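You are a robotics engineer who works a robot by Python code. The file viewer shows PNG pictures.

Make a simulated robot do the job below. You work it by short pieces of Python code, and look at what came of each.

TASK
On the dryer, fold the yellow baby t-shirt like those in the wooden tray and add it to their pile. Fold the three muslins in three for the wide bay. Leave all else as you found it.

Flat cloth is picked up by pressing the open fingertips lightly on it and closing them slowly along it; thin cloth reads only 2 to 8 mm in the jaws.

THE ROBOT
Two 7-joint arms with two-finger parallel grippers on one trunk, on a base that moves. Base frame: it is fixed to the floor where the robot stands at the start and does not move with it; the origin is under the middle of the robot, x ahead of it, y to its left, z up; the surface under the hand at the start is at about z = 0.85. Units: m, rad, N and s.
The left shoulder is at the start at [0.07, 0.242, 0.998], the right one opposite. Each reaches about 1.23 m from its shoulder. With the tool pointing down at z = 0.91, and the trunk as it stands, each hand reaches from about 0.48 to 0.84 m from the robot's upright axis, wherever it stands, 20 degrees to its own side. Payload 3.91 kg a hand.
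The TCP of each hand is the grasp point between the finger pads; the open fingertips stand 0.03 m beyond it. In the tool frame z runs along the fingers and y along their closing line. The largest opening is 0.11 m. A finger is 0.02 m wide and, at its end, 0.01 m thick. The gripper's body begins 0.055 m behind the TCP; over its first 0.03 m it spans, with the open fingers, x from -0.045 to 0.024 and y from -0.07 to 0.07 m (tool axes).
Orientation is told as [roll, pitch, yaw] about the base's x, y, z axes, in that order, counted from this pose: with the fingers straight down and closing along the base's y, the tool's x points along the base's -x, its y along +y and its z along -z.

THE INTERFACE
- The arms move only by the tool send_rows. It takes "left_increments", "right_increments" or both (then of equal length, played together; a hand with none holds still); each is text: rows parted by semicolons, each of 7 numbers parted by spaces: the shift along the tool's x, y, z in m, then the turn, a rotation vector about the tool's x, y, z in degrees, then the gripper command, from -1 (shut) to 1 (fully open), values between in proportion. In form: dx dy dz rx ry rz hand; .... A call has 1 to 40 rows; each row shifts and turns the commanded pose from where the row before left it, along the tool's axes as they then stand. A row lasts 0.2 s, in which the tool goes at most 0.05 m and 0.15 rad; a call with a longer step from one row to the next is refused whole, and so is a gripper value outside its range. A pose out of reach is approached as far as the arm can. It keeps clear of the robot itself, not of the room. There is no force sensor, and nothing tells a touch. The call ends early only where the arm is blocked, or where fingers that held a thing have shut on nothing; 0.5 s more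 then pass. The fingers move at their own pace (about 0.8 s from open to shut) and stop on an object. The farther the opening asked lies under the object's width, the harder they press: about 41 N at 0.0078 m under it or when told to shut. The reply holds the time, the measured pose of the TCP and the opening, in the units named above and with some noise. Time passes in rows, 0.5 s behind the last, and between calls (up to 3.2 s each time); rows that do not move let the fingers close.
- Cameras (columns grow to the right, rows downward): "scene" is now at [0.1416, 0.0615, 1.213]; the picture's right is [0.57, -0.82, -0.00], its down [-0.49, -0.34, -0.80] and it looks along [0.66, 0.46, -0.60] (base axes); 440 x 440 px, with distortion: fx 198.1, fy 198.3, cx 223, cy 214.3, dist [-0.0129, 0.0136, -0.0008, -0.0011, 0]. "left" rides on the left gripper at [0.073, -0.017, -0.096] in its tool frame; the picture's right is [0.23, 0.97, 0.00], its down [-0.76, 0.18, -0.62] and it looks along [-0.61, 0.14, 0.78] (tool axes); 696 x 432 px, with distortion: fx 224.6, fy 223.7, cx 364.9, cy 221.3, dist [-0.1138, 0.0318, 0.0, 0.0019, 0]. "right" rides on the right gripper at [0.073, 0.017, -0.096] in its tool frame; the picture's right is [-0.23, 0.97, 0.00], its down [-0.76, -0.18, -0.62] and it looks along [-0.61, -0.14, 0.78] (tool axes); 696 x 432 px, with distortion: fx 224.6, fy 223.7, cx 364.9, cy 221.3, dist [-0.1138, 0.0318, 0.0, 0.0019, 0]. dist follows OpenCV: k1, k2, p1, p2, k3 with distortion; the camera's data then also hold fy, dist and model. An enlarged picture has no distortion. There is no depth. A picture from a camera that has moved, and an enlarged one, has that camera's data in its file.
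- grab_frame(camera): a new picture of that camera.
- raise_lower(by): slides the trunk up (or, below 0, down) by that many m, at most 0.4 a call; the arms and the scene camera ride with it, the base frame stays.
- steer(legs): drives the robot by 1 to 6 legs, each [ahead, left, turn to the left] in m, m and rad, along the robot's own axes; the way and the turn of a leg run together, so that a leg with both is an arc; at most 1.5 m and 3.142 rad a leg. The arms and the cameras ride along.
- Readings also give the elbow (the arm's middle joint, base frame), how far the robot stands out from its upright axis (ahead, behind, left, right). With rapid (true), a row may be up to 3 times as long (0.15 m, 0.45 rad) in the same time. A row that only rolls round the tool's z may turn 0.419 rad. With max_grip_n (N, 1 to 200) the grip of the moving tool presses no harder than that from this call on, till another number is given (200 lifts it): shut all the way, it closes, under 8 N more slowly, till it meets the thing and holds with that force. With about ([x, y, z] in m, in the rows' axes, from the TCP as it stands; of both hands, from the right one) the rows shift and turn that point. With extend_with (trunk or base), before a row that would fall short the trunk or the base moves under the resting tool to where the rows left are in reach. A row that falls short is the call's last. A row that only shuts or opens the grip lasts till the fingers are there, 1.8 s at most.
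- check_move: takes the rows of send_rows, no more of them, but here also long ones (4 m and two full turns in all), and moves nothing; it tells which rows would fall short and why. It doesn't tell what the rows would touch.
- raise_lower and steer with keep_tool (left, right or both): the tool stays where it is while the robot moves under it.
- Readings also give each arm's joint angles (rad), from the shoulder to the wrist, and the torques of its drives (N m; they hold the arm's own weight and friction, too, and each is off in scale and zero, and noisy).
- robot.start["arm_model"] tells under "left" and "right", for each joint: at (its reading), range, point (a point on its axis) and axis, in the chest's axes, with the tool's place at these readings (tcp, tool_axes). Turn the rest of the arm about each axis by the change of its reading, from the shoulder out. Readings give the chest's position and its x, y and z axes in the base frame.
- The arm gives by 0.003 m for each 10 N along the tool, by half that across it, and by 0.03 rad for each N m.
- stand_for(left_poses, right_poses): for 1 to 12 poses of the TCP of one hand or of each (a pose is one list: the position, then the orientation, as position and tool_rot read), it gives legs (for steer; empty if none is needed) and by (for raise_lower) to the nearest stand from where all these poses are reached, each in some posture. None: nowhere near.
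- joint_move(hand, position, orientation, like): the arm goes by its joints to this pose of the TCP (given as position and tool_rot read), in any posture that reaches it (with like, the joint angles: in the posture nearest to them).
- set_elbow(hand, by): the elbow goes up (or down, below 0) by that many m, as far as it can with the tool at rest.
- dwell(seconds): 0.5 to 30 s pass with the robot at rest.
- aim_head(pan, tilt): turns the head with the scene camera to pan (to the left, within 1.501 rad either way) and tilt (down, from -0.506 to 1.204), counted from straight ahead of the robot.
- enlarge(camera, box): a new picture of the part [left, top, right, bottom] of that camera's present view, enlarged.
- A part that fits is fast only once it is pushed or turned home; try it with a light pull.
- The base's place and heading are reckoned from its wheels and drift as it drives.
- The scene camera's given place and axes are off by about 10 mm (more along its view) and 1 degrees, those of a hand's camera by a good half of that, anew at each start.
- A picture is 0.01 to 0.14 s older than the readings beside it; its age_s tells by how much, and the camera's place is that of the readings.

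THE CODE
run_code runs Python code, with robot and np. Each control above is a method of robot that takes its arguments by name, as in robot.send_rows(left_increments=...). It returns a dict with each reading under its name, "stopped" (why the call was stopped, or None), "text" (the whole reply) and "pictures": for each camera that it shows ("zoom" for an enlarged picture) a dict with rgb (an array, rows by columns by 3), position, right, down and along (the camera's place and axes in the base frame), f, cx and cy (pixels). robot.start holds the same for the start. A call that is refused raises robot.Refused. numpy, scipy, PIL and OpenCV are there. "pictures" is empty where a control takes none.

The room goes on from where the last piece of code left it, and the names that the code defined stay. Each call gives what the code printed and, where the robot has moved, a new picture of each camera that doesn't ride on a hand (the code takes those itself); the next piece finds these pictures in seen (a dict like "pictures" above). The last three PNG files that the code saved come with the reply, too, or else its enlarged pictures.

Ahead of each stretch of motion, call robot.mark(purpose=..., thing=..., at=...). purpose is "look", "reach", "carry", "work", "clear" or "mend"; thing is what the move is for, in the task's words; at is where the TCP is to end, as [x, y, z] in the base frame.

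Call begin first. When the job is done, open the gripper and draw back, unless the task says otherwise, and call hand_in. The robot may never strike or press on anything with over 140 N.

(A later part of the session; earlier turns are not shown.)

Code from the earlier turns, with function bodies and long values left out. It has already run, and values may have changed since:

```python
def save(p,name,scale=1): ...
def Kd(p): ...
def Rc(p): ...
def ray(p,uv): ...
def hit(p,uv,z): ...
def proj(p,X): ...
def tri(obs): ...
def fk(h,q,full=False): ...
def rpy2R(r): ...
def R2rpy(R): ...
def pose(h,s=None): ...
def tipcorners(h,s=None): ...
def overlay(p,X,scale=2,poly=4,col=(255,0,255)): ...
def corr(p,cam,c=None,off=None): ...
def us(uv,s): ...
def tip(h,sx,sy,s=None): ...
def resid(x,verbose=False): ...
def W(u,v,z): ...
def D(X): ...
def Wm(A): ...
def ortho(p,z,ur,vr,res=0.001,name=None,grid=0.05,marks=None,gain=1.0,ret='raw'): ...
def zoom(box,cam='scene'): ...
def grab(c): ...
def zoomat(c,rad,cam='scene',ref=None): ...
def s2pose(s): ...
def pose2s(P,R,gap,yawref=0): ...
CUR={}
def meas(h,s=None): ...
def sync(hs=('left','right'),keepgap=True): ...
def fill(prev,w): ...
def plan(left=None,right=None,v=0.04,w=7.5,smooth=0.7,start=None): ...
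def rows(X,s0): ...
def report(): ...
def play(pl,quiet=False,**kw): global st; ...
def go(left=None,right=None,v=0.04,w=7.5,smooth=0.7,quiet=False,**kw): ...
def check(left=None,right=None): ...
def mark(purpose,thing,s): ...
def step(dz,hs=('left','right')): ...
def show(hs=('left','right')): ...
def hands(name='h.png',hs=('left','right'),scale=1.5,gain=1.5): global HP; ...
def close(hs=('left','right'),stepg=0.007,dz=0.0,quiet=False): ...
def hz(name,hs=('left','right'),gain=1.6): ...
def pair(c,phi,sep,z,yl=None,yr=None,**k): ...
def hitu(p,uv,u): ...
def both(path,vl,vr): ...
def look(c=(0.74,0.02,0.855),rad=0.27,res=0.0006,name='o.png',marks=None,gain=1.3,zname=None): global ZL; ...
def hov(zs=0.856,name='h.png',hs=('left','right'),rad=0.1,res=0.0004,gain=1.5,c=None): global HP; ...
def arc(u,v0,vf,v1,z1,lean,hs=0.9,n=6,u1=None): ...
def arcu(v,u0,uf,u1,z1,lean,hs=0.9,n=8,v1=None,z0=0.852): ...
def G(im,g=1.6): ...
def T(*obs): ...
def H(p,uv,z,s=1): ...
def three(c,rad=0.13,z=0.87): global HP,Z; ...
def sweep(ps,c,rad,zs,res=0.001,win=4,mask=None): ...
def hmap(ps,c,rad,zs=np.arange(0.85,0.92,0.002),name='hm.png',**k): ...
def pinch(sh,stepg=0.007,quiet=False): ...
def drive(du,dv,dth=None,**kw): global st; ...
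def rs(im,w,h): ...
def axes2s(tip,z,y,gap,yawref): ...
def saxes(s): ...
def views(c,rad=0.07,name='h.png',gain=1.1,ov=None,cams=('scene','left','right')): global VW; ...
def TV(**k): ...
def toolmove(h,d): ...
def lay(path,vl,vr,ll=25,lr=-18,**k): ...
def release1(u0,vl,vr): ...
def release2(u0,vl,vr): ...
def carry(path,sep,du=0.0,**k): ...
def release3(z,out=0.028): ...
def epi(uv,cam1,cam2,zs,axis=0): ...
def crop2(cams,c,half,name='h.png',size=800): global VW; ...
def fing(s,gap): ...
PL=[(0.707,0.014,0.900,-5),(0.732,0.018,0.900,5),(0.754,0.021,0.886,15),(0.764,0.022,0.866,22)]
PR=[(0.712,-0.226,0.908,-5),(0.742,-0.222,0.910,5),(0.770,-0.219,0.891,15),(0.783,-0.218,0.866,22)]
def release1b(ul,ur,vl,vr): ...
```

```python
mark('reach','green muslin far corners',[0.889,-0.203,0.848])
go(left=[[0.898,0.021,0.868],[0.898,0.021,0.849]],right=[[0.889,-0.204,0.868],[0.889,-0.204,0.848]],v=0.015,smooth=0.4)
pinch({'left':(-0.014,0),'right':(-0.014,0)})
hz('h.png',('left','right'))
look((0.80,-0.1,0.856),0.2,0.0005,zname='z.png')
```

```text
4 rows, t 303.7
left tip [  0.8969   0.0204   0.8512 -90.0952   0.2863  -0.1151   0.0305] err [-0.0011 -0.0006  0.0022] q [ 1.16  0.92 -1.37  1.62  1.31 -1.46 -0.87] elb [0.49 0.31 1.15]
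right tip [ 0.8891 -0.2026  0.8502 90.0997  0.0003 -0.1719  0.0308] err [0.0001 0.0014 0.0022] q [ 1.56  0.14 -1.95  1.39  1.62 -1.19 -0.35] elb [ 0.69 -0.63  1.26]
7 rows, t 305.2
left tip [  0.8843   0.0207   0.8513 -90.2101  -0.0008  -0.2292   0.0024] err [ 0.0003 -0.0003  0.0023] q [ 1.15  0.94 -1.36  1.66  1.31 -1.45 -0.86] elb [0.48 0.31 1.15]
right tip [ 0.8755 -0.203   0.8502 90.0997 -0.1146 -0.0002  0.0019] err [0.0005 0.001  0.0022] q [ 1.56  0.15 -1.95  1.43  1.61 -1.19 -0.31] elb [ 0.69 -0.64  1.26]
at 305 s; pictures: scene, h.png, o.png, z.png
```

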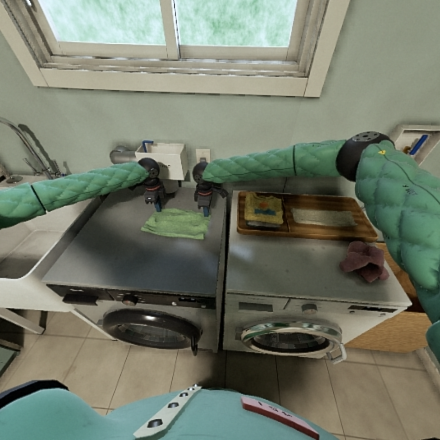

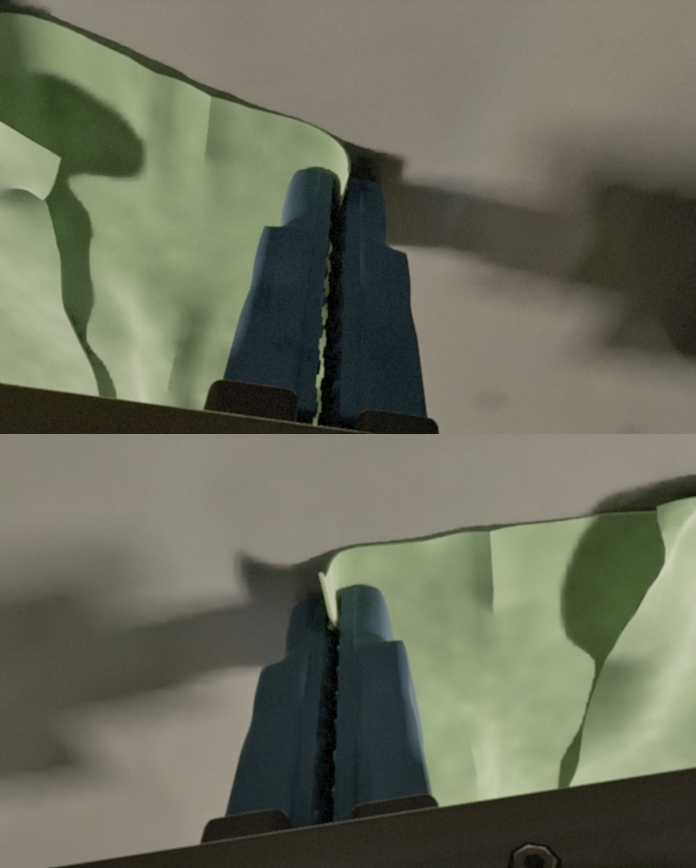

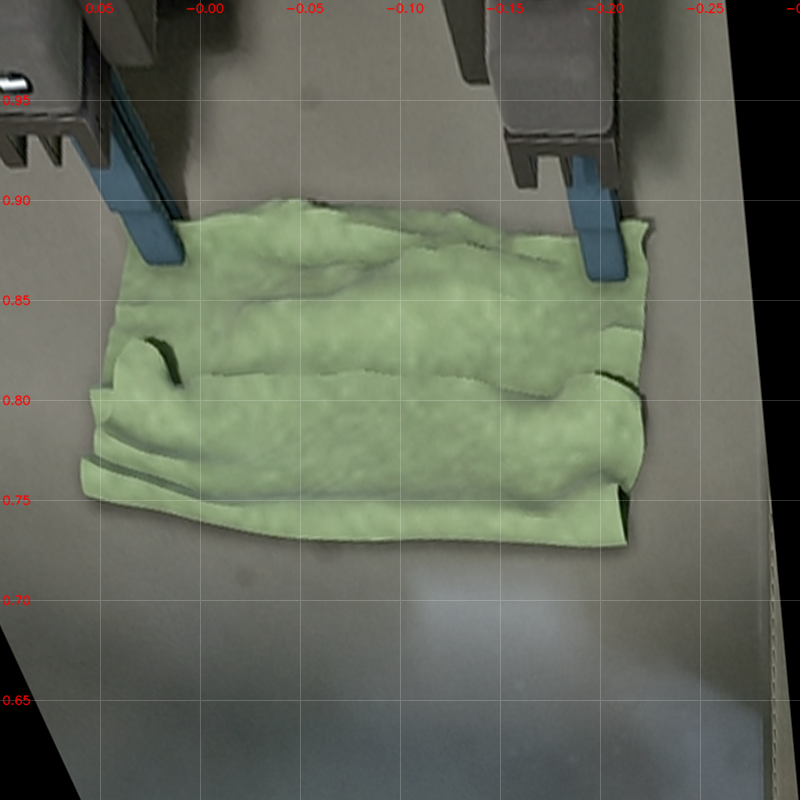

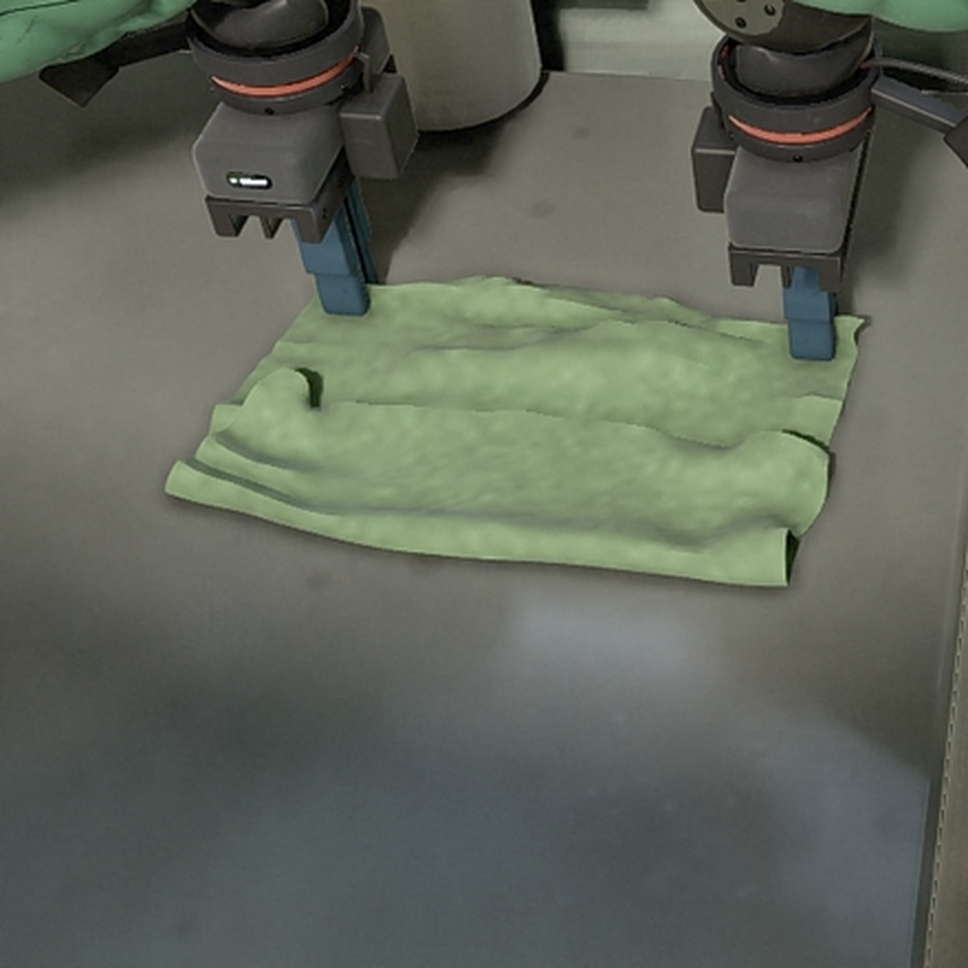

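```python
mark('work','green muslin',[0.76,-0.201,0.865])
go(left=arcu(0.021,0.884,0.826,0.773,0.866,-22,0.85,n=6,v1=0.033),right=arcu(-0.204,0.875,0.815,0.760,0.866,-22,0.85,n=6,v1=-0.201),v=0.018,smooth=0.5)
look((0.80,-0.1,0.86),0.2,0.0005,zname='z.png')
hov(0.86,rad=0.1,res=0.0004)
```

```text
12 rows, t 308.1
left tip [  0.772    0.0314   0.8645 -90.1771 -21.7144   0.2432   0.0022] err [-0.001  -0.0016 -0.0015] q [ 1.04  1.21 -1.38  2.11  0.92 -1.18 -0.57] elb [0.35 0.39 1.17]
right tip [  0.7595  -0.1996   0.8665  90.2495 -21.8862  -0.2127   0.0019] err [-0.0005  0.0014  0.0005] q [ 1.68  0.16 -2.08  1.88  1.09 -1.15  0.31] elb [ 0.68 -0.64  1.32]
at 308 s; pictures: scene, o.png, z.png, h.png
```

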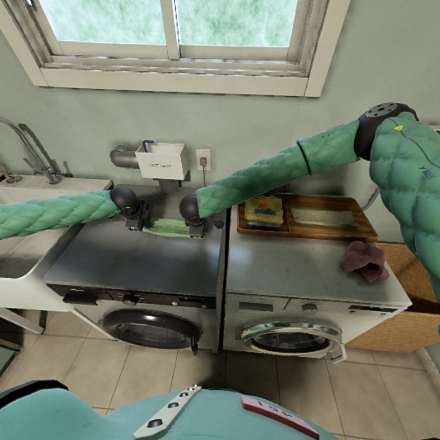

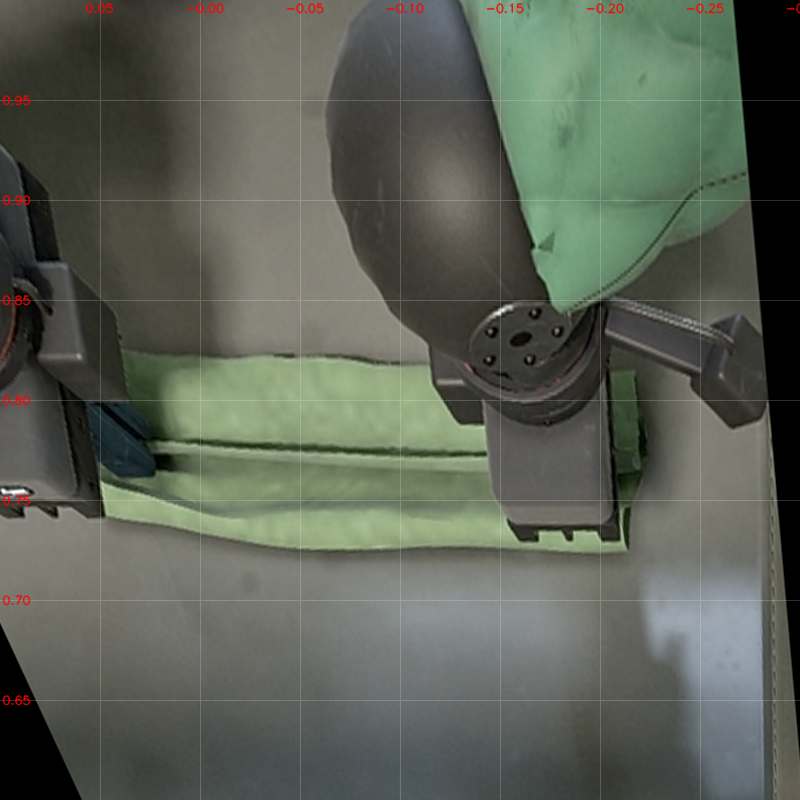

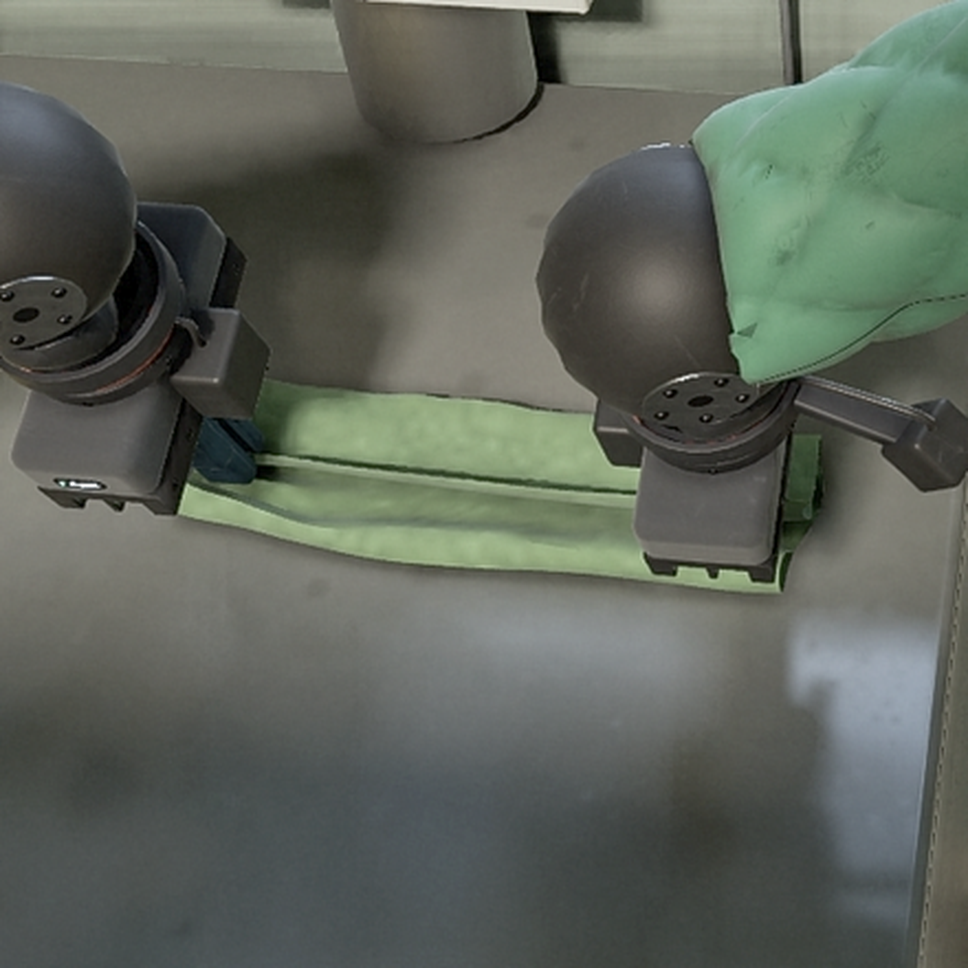

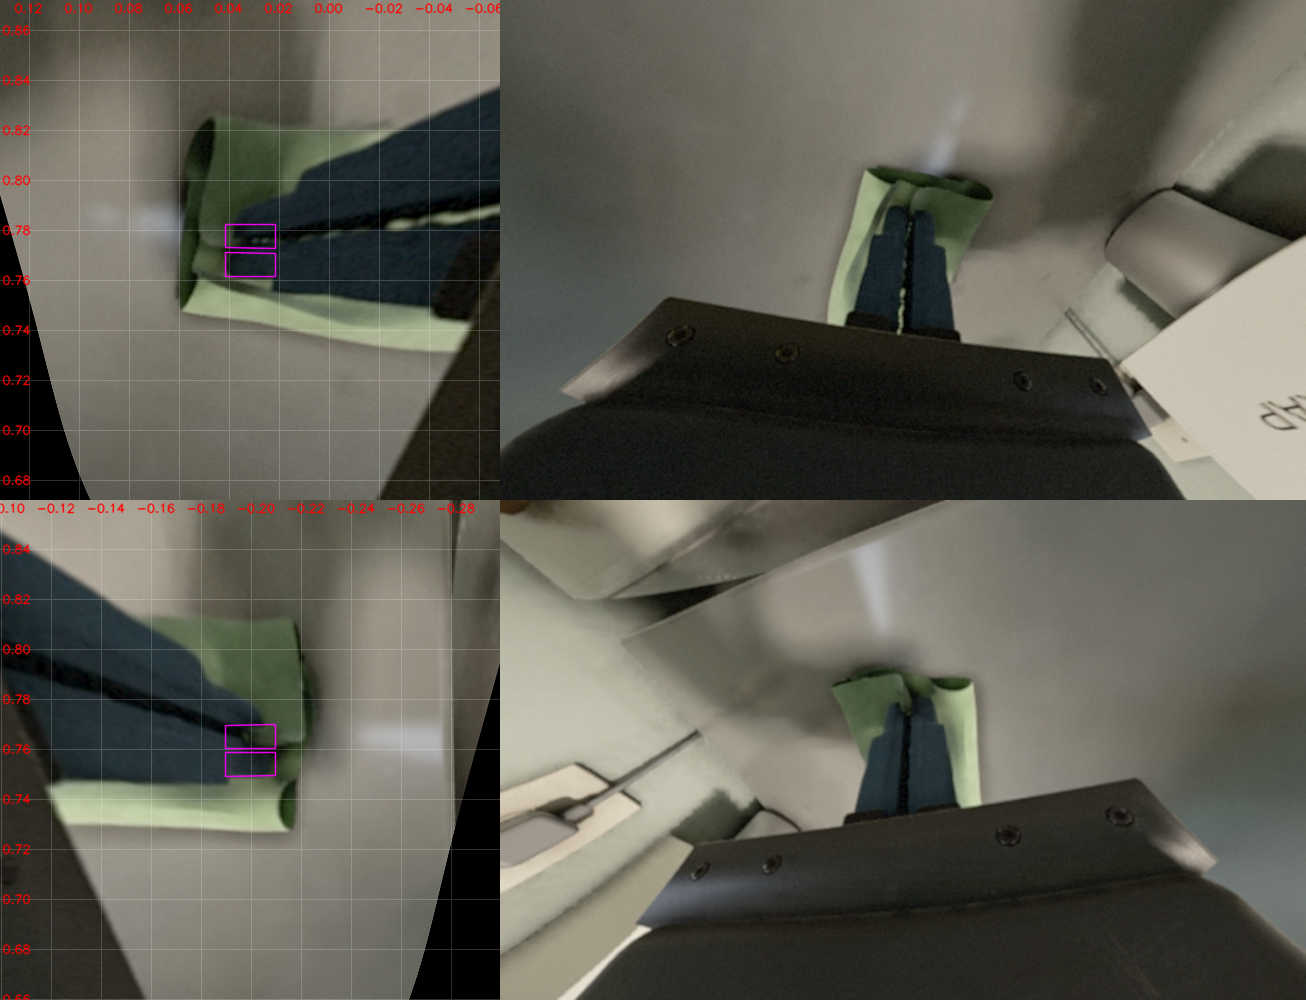

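```python
def release2b(ul,ur,vl,vr,dz=0.0):
    path=[(-0.004,0.861,-22,0.0),(-0.016,0.862,-12,0.022),(-0.04,0.860,-3,0.024),(-0.058,0.866,0,0.026),(-0.055,0.895,0,0.032)]
    go(left=[[ul+p[0],vl,p[1]+dz,-90,p[2],0,p[3]] for p in path],right=[[ur+p[0],vr,p[1]+dz,90,p[2],0,p[3]] for p in path],v=[0.006,0.007,0.010,0.012,0.02],smooth=0.4,quiet=True)
mark('clear','green muslin',[0.705,-0.201,0.895])
release2b(0.773,0.760,0.033,-0.201,0.001)
mark('reach','green muslin ends',[0.772,-0.207,0.848])
go(left=[[0.786,0.046,0.905,0,0,0,0.036]],right=[[0.772,-0.207,0.905,0,0,0,0.036]],v=0.025,w=12)
look((0.80,-0.1,0.857),0.2,0.0005,zname='z.png')
hov(0.857,rad=0.1,res=0.0004)
```

```text
Traceback (most recent call last):
  File "code126", line 7, in <module>
    go(left=[[0.786,0.046,0.905,0,0,0,0.036]],right=[[0.772,-0.207,0.905,0,0,0,0.036]],v=0.025,w=12)
    ~~^^^^^^^^^^^^^^^^^^^^^^^^^^^^^^^^^^^^^^^^^^^^^^^^^^^^^^^^^^^^^^^^^^^^^^^^^^^^^^^^^^^^^^^^^^^^^^
  File "code13", line 105, in go
    def go(left=None,right=None,v=0.04,w=7.5,smooth=0.7,quiet=False,**kw): play(plan(left,right,v,w,smooth),quiet,**kw)
                                                                           ~~~~^^^^^^^^^^^^^^^^^^^^^^^^^^^^^^^^^^^^^^^^
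  File "code13", line 99, in play
    st=robot.send_rows(**{h+'_increments':'; '.join(rw[h][a:a+40]) for h in rw},**kw)
Refused: row 2 steps farther than a row can; nothing moved
at 311 s; pictures: scene
```

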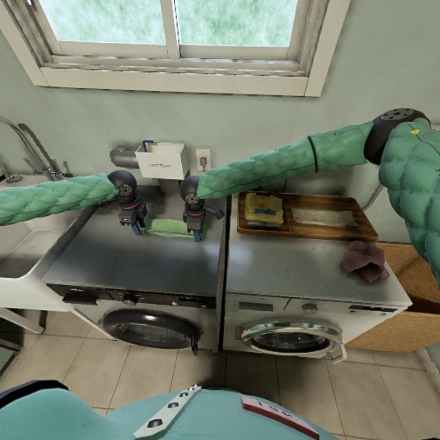

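```python
print(CUR); report()
look((0.80,-0.1,0.857),0.2,0.0005,zname='z.png')
hov(0.857,rad=0.1,res=0.0004,c={'left':(0.77,0.03),'right':(0.77,-0.2)})
```

```text
{'left': array([  0.718,   0.033,   0.896, -90.   ,   0.   ,   0.   ,   0.032]), 'right': array([ 0.705, -0.201,  0.896, 90.   ,  0.   ,  0.   ,  0.032])}
left tip [  0.7173   0.0326   0.8948 -89.8663   0.1146   0.0003   0.0305] err [-0.0007 -0.0004 -0.0012] q [ 1.12  1.2  -1.37  2.08  1.32 -1.46 -0.67] elb [0.37 0.39 1.19]
right tip [ 0.7056 -0.1999  0.8959 90.2719  0.1159 -0.2859  0.0329] err [ 0.0006  0.0011 -0.0001] q [ 1.66  0.21 -1.96  1.85  1.54 -1.18  0.04] elb [ 0.68 -0.67  1.31]
at 311 s; pictures: o.png, z.png, h.png
```

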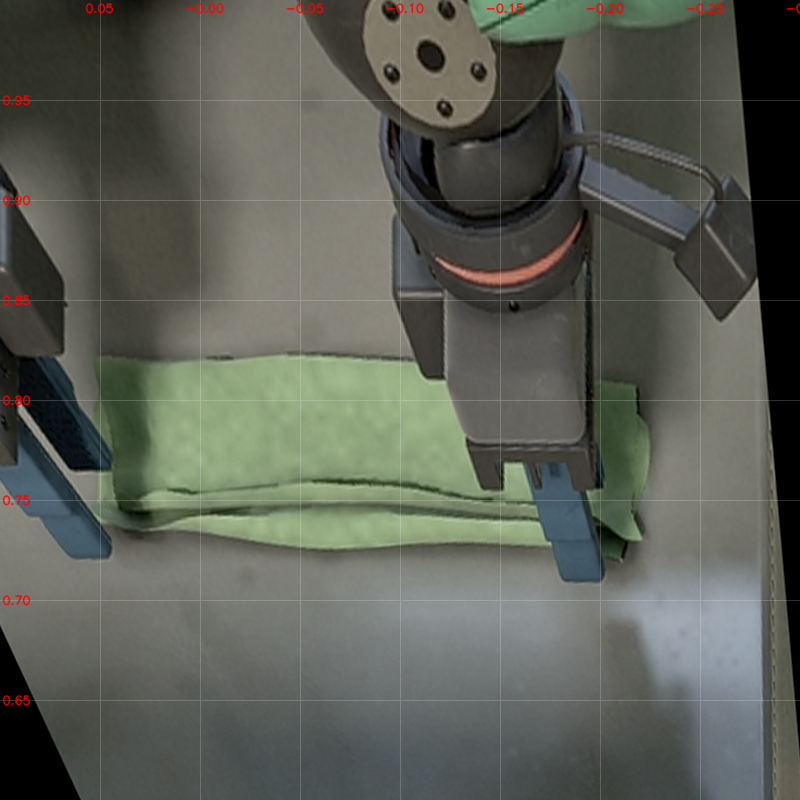

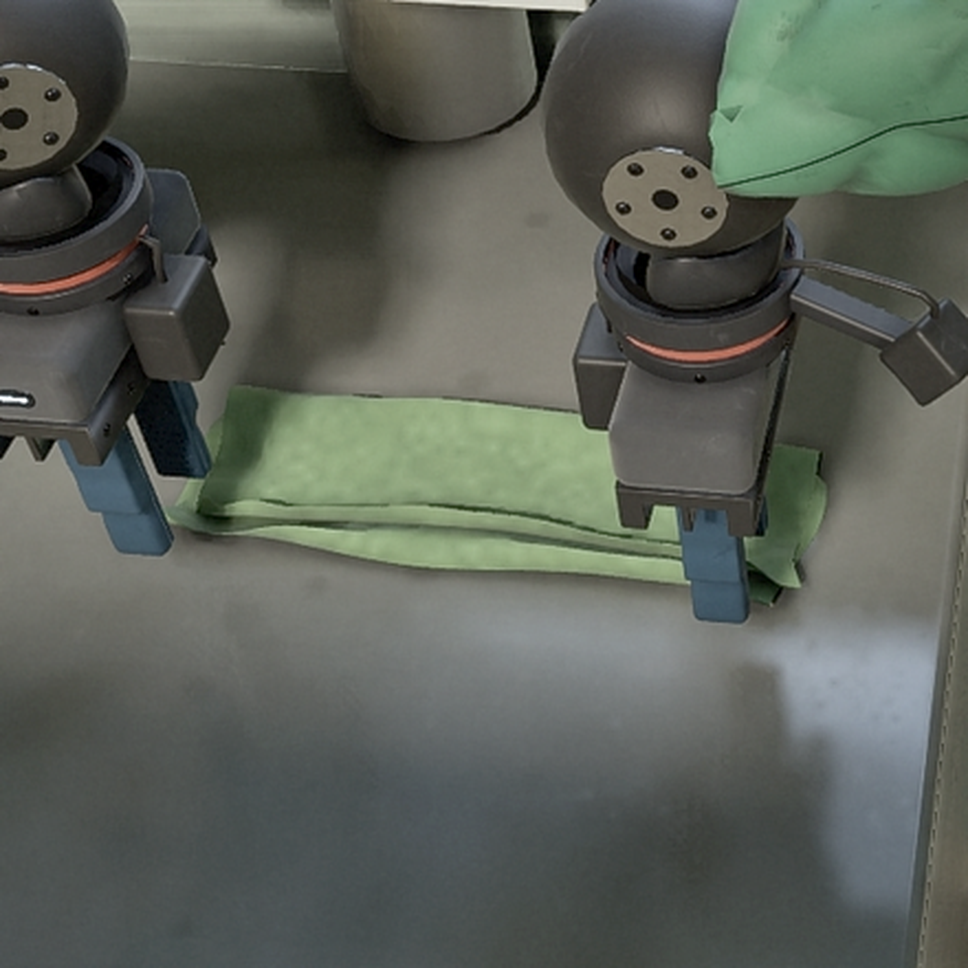

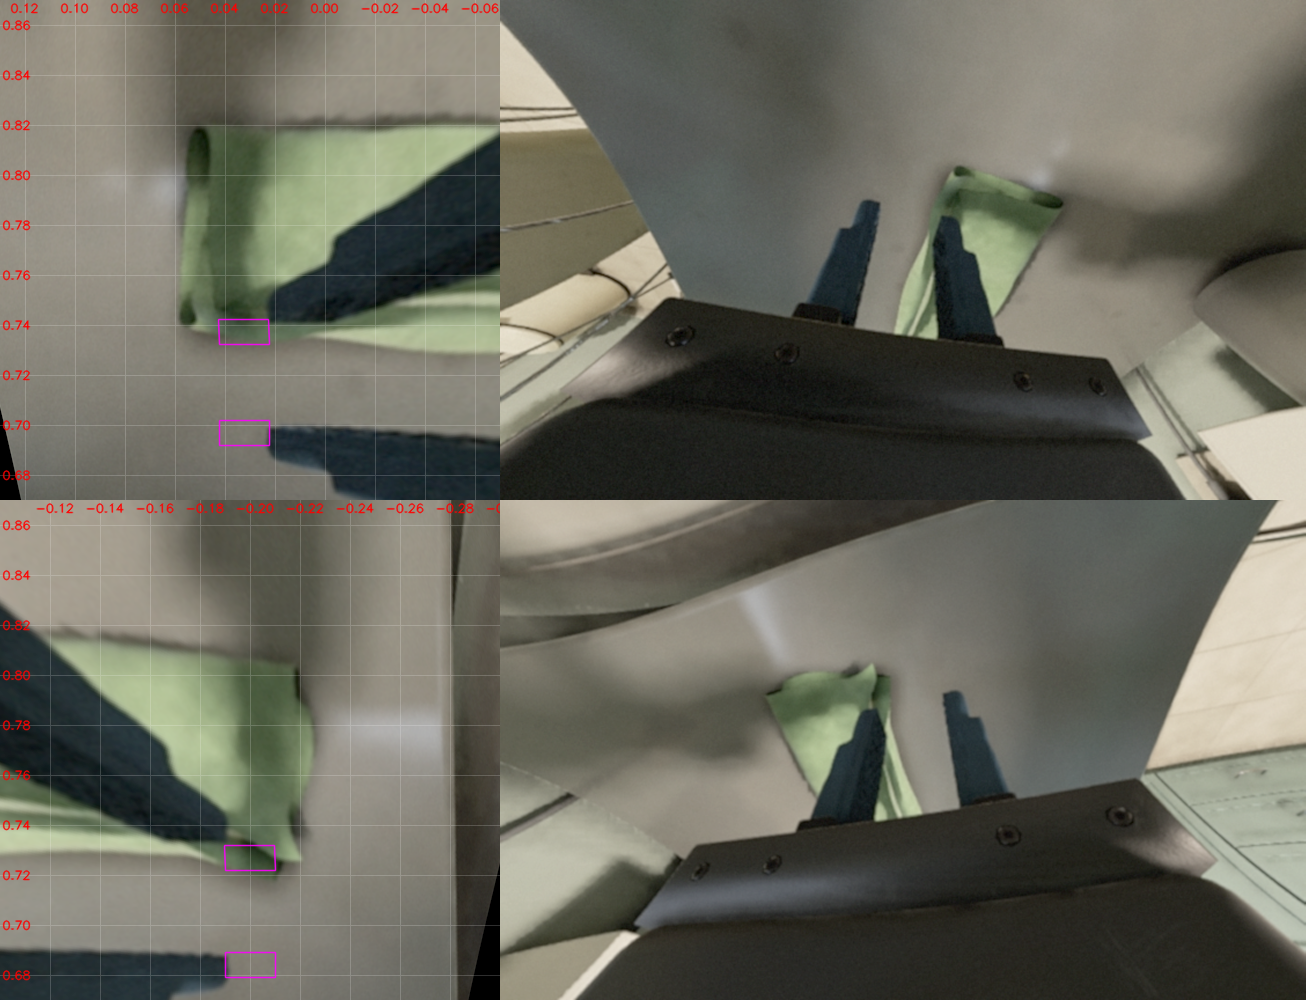

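```python
mark('reach','green muslin ends',[0.765,-0.209,0.848])
go(left=[[0.76,0.04,0.902,-35,0,0,0.036],[0.778,0.042,0.882,0,0,0,0.038]],right=[[0.748,-0.207,0.902,35,0,0,0.036],[0.765,-0.209,0.882,0,0,0,0.038]],v=0.025,w=7.5)
hov(0.857,rad=0.08,res=0.0003)
```

```text
14 rows, t 313.8
left tip [0.7774 0.0413 0.8812 0.0885 0.2862 0.1723 0.0365] err [-0.0006 -0.0007 -0.0008] q [ 1.08  1.12 -1.29  1.93  1.31 -1.48  0.81] elb [0.4  0.37 1.16]
right tip [ 0.7655 -0.2087  0.8823 -0.0265  0.1719 -0.0001  0.0359] err [0.0005 0.0003 0.0003] q [ 1.64  0.21 -1.97  1.73  1.57 -1.18  1.49] elb [ 0.68 -0.67  1.3 ]
at 314 s; pictures: scene, h.png
```

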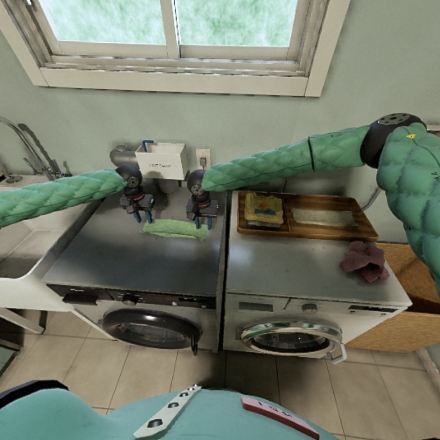

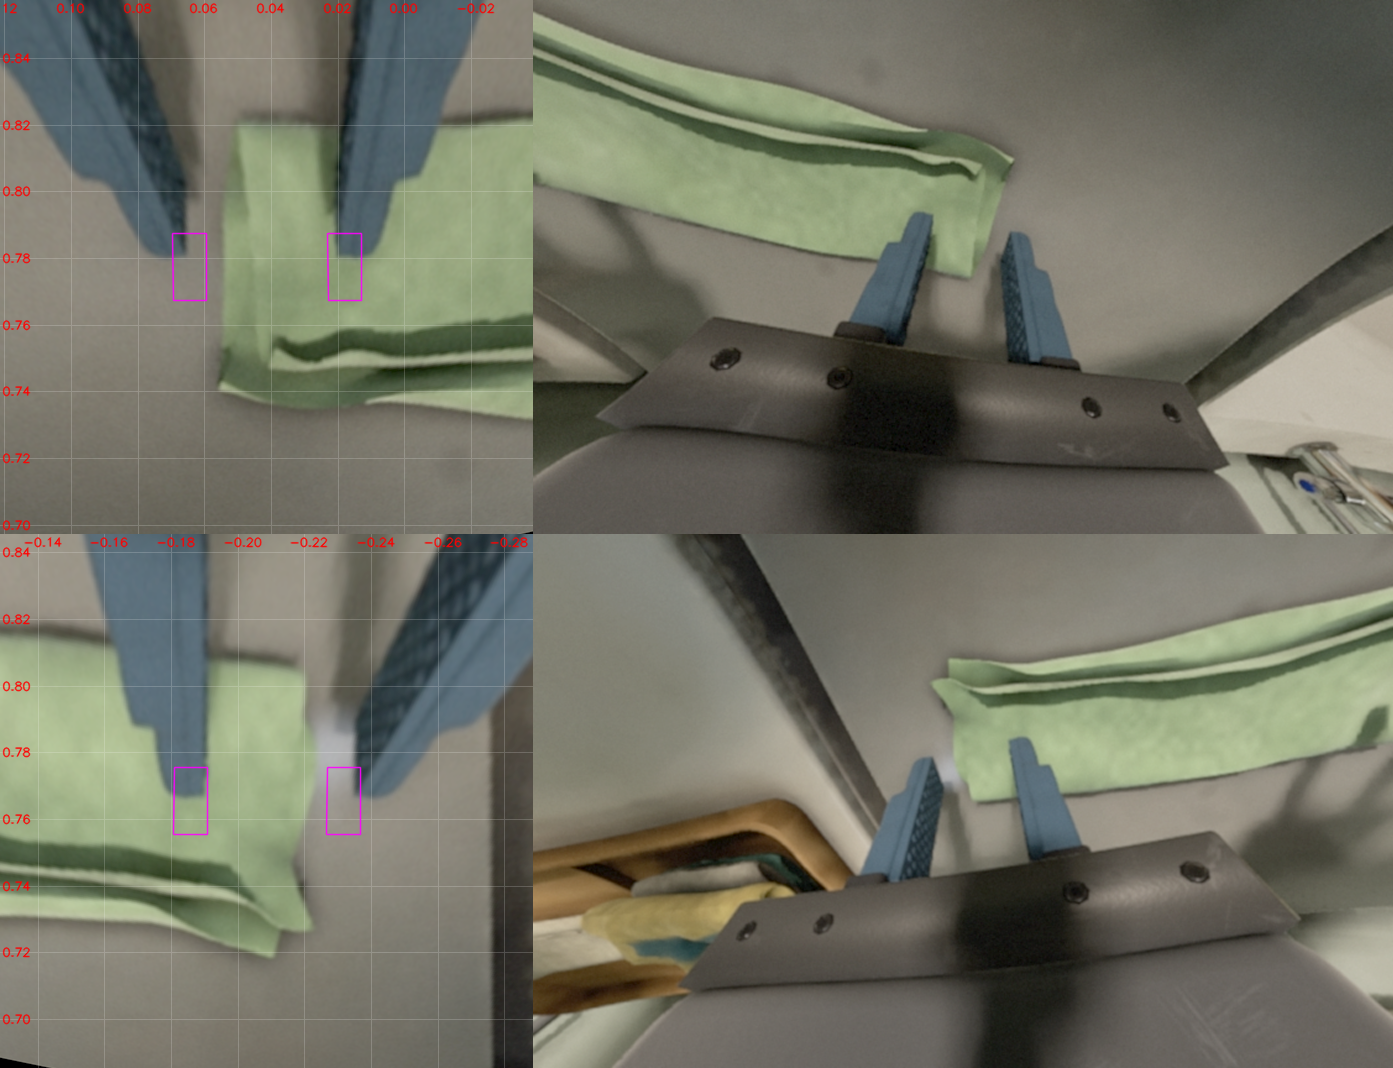

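```python
go(left=[[0.781,0.0405,0.866],[0.781,0.0405,0.849]],right=[[0.767,-0.2085,0.866],[0.767,-0.2085,0.848]],v=0.012,smooth=0.4)
pinch({'left':(0,-0.016),'right':(0,0.016)})
hz('h.png',('left','right'))
look((0.80,-0.1,0.857),0.2,0.0005,zname='z.png')
```

```text
4 rows, t 315.1
left tip [ 0.7803  0.0402  0.852  -0.0262  0.1147  0.2864  0.0365] err [-0.0007 -0.0003  0.003 ] q [ 1.04  1.1  -1.3   1.9   1.28 -1.44  0.8 ] elb [0.4  0.37 1.15]
right tip [ 0.7674 -0.2074  0.8509  0.0881  0.0004 -0.2292  0.0359] err [0.0004 0.0011 0.0029] q [ 1.6   0.2  -1.99  1.7   1.53 -1.15  1.49] elb [ 0.68 -0.66  1.28]
8 rows, t 316.8
left tip [ 0.7807  0.0248  0.8521 -0.0265 -0.1719  0.0001  0.0073] err [-0.0003  0.0003  0.0031] q [ 1.05  1.08 -1.31  1.91  1.27 -1.45  0.83] elb [0.41 0.36 1.15]
right tip [ 0.7677 -0.1917  0.851   0.0881  0.      0.      0.0086] err [0.0007 0.0008 0.003 ] q [ 1.6   0.17 -1.99  1.67  1.55 -1.15  1.49] elb [ 0.68 -0.65  1.28]
at 317 s; pictures: scene, h.png, o.png, z.png
```

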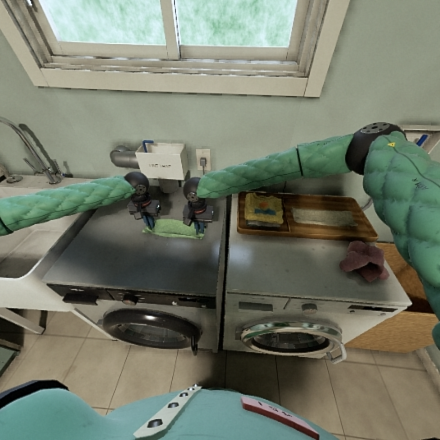

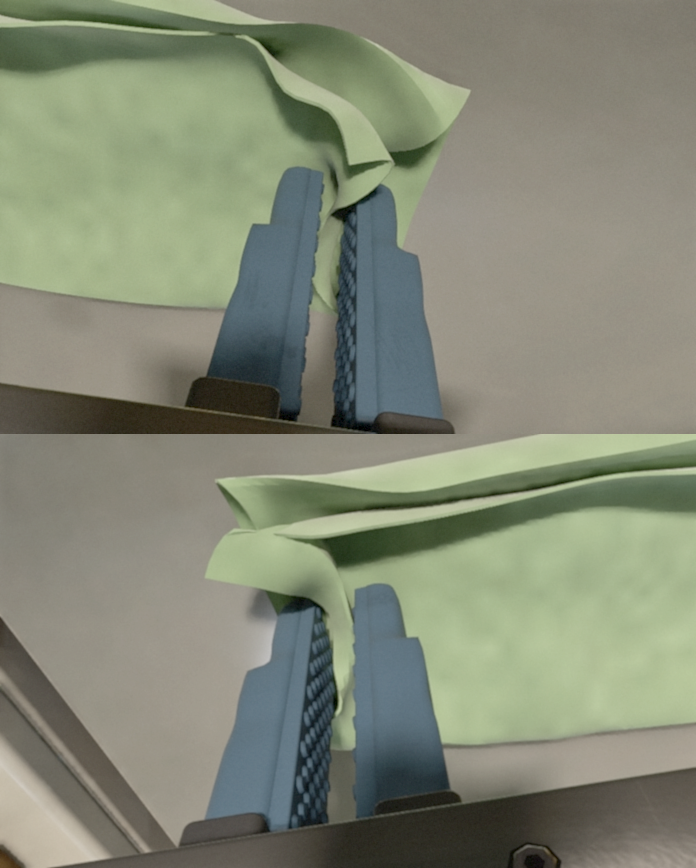

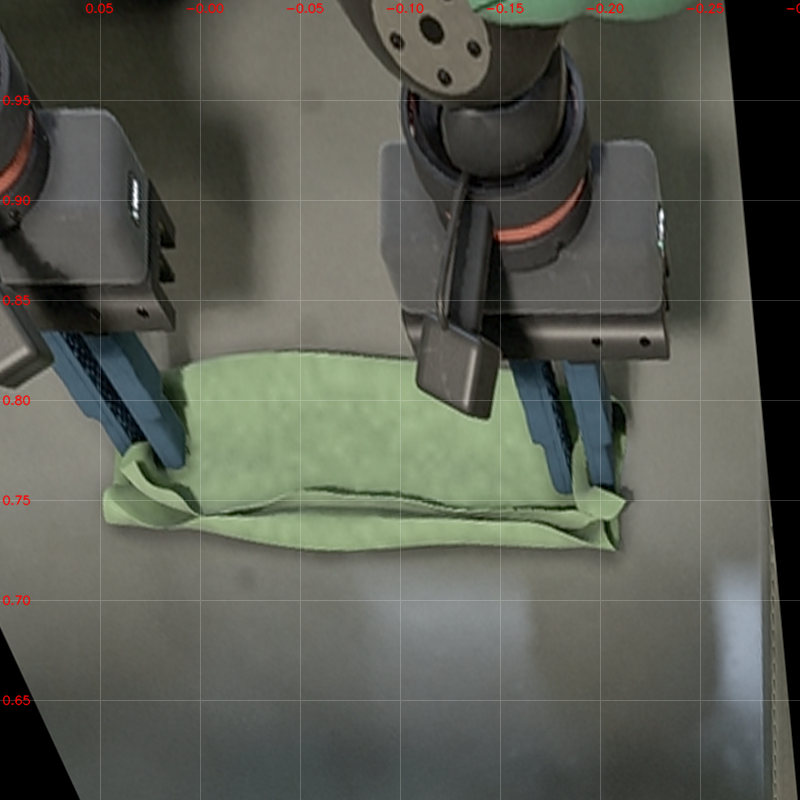

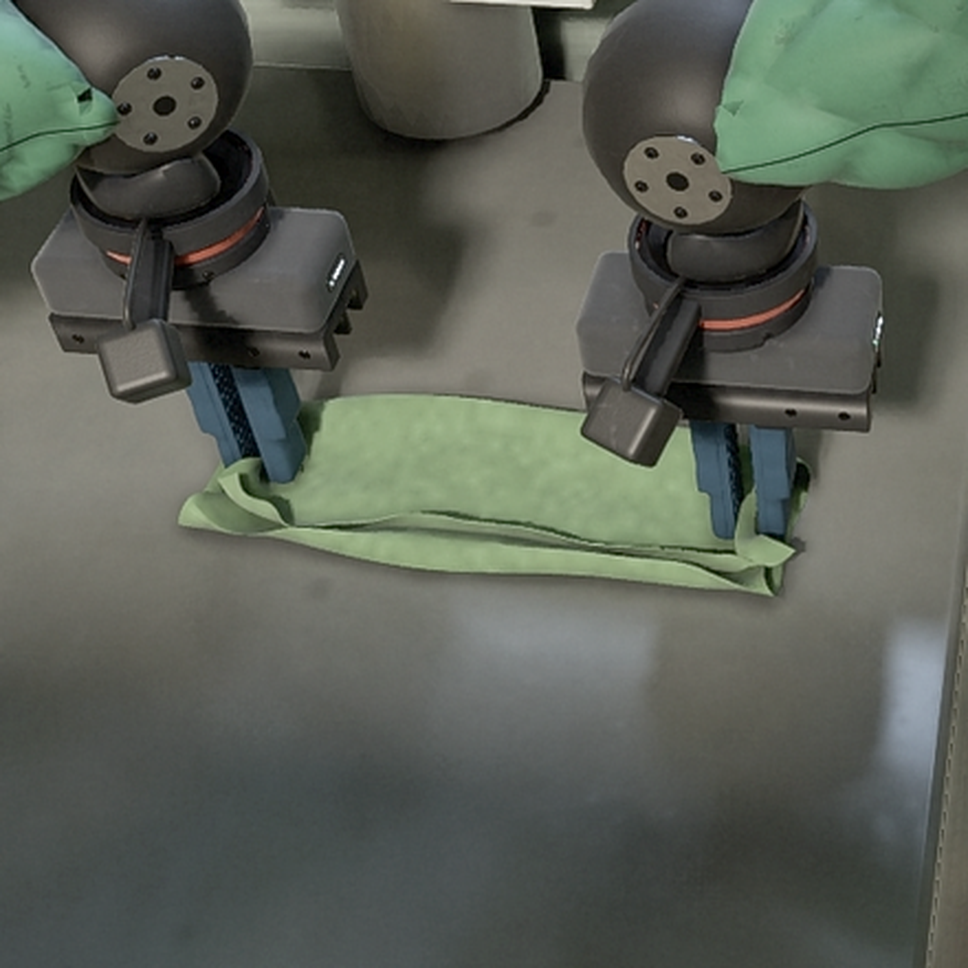

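```python
mark('carry','green muslin',[0.894,-0.842,0.875])
carry([(0.774,-0.086,0.875),(0.776,-0.10,0.915)],0.219,0.005,v=0.015)
views((0.776,-0.10,0.90),0.15,gain=1.2)
```

```text
7 rows, t 318.7
left tip [ 0.7807  0.0091  0.914  -0.0266 -0.1145  0.1146  0.0019] err [-0.0003 -0.0004 -0.001 ] q [ 1.11  1.08 -1.26  1.96  1.32 -1.54  0.86] elb [0.42 0.36 1.16]
right tip [ 0.7713 -0.2088  0.9155  0.0881  0.1146  0.0002  0.0086] err [0.0003 0.0007 0.0005] q [ 1.67  0.22 -1.95  1.74  1.6  -1.2   1.48] elb [ 0.68 -0.67  1.32]
at 319 s; pictures: scene, h.png
```

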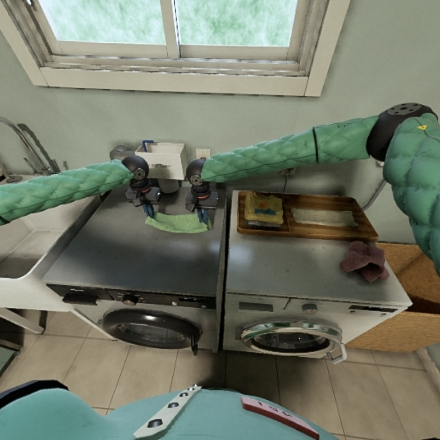

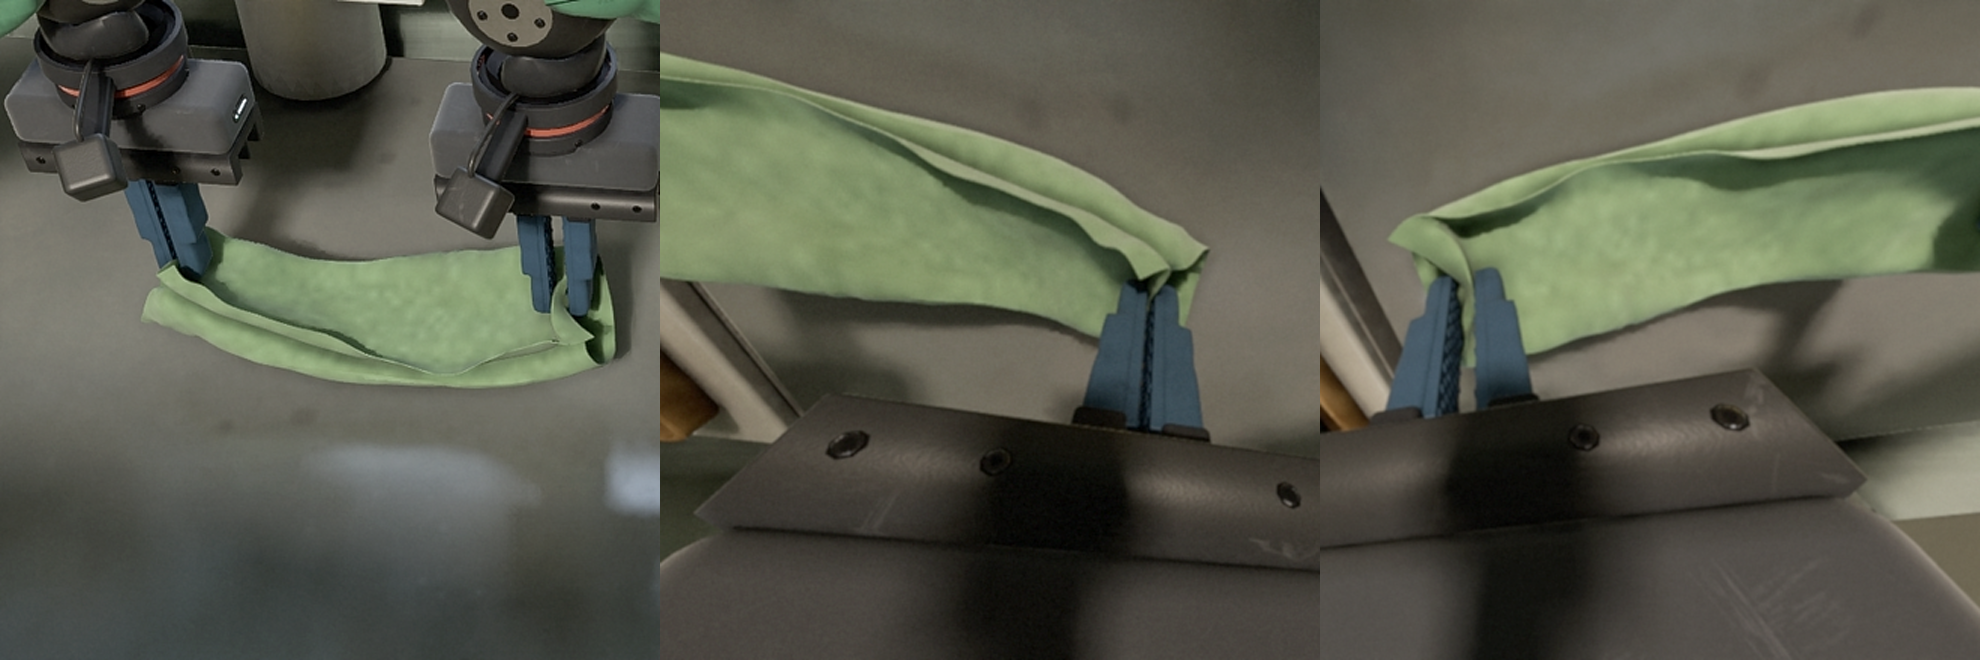

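```python
views((0.771,-0.209,0.915),0.05,gain=1.3,name='a.png',cams=('scene','right','left'))
views((0.781,0.009,0.915),0.05,gain=1.3,name='b.png',cams=('scene','left','right'))
views((0.776,-0.10,0.90),0.15,gain=1.2)
print(TV(scene=(447,372),right=(1740,152)))
```

```text
(array([ 0.7194, -0.1433,  0.9336]), array([0.0219, 0.0219]))
at 319 s; pictures: a.png, b.png, h.png
```

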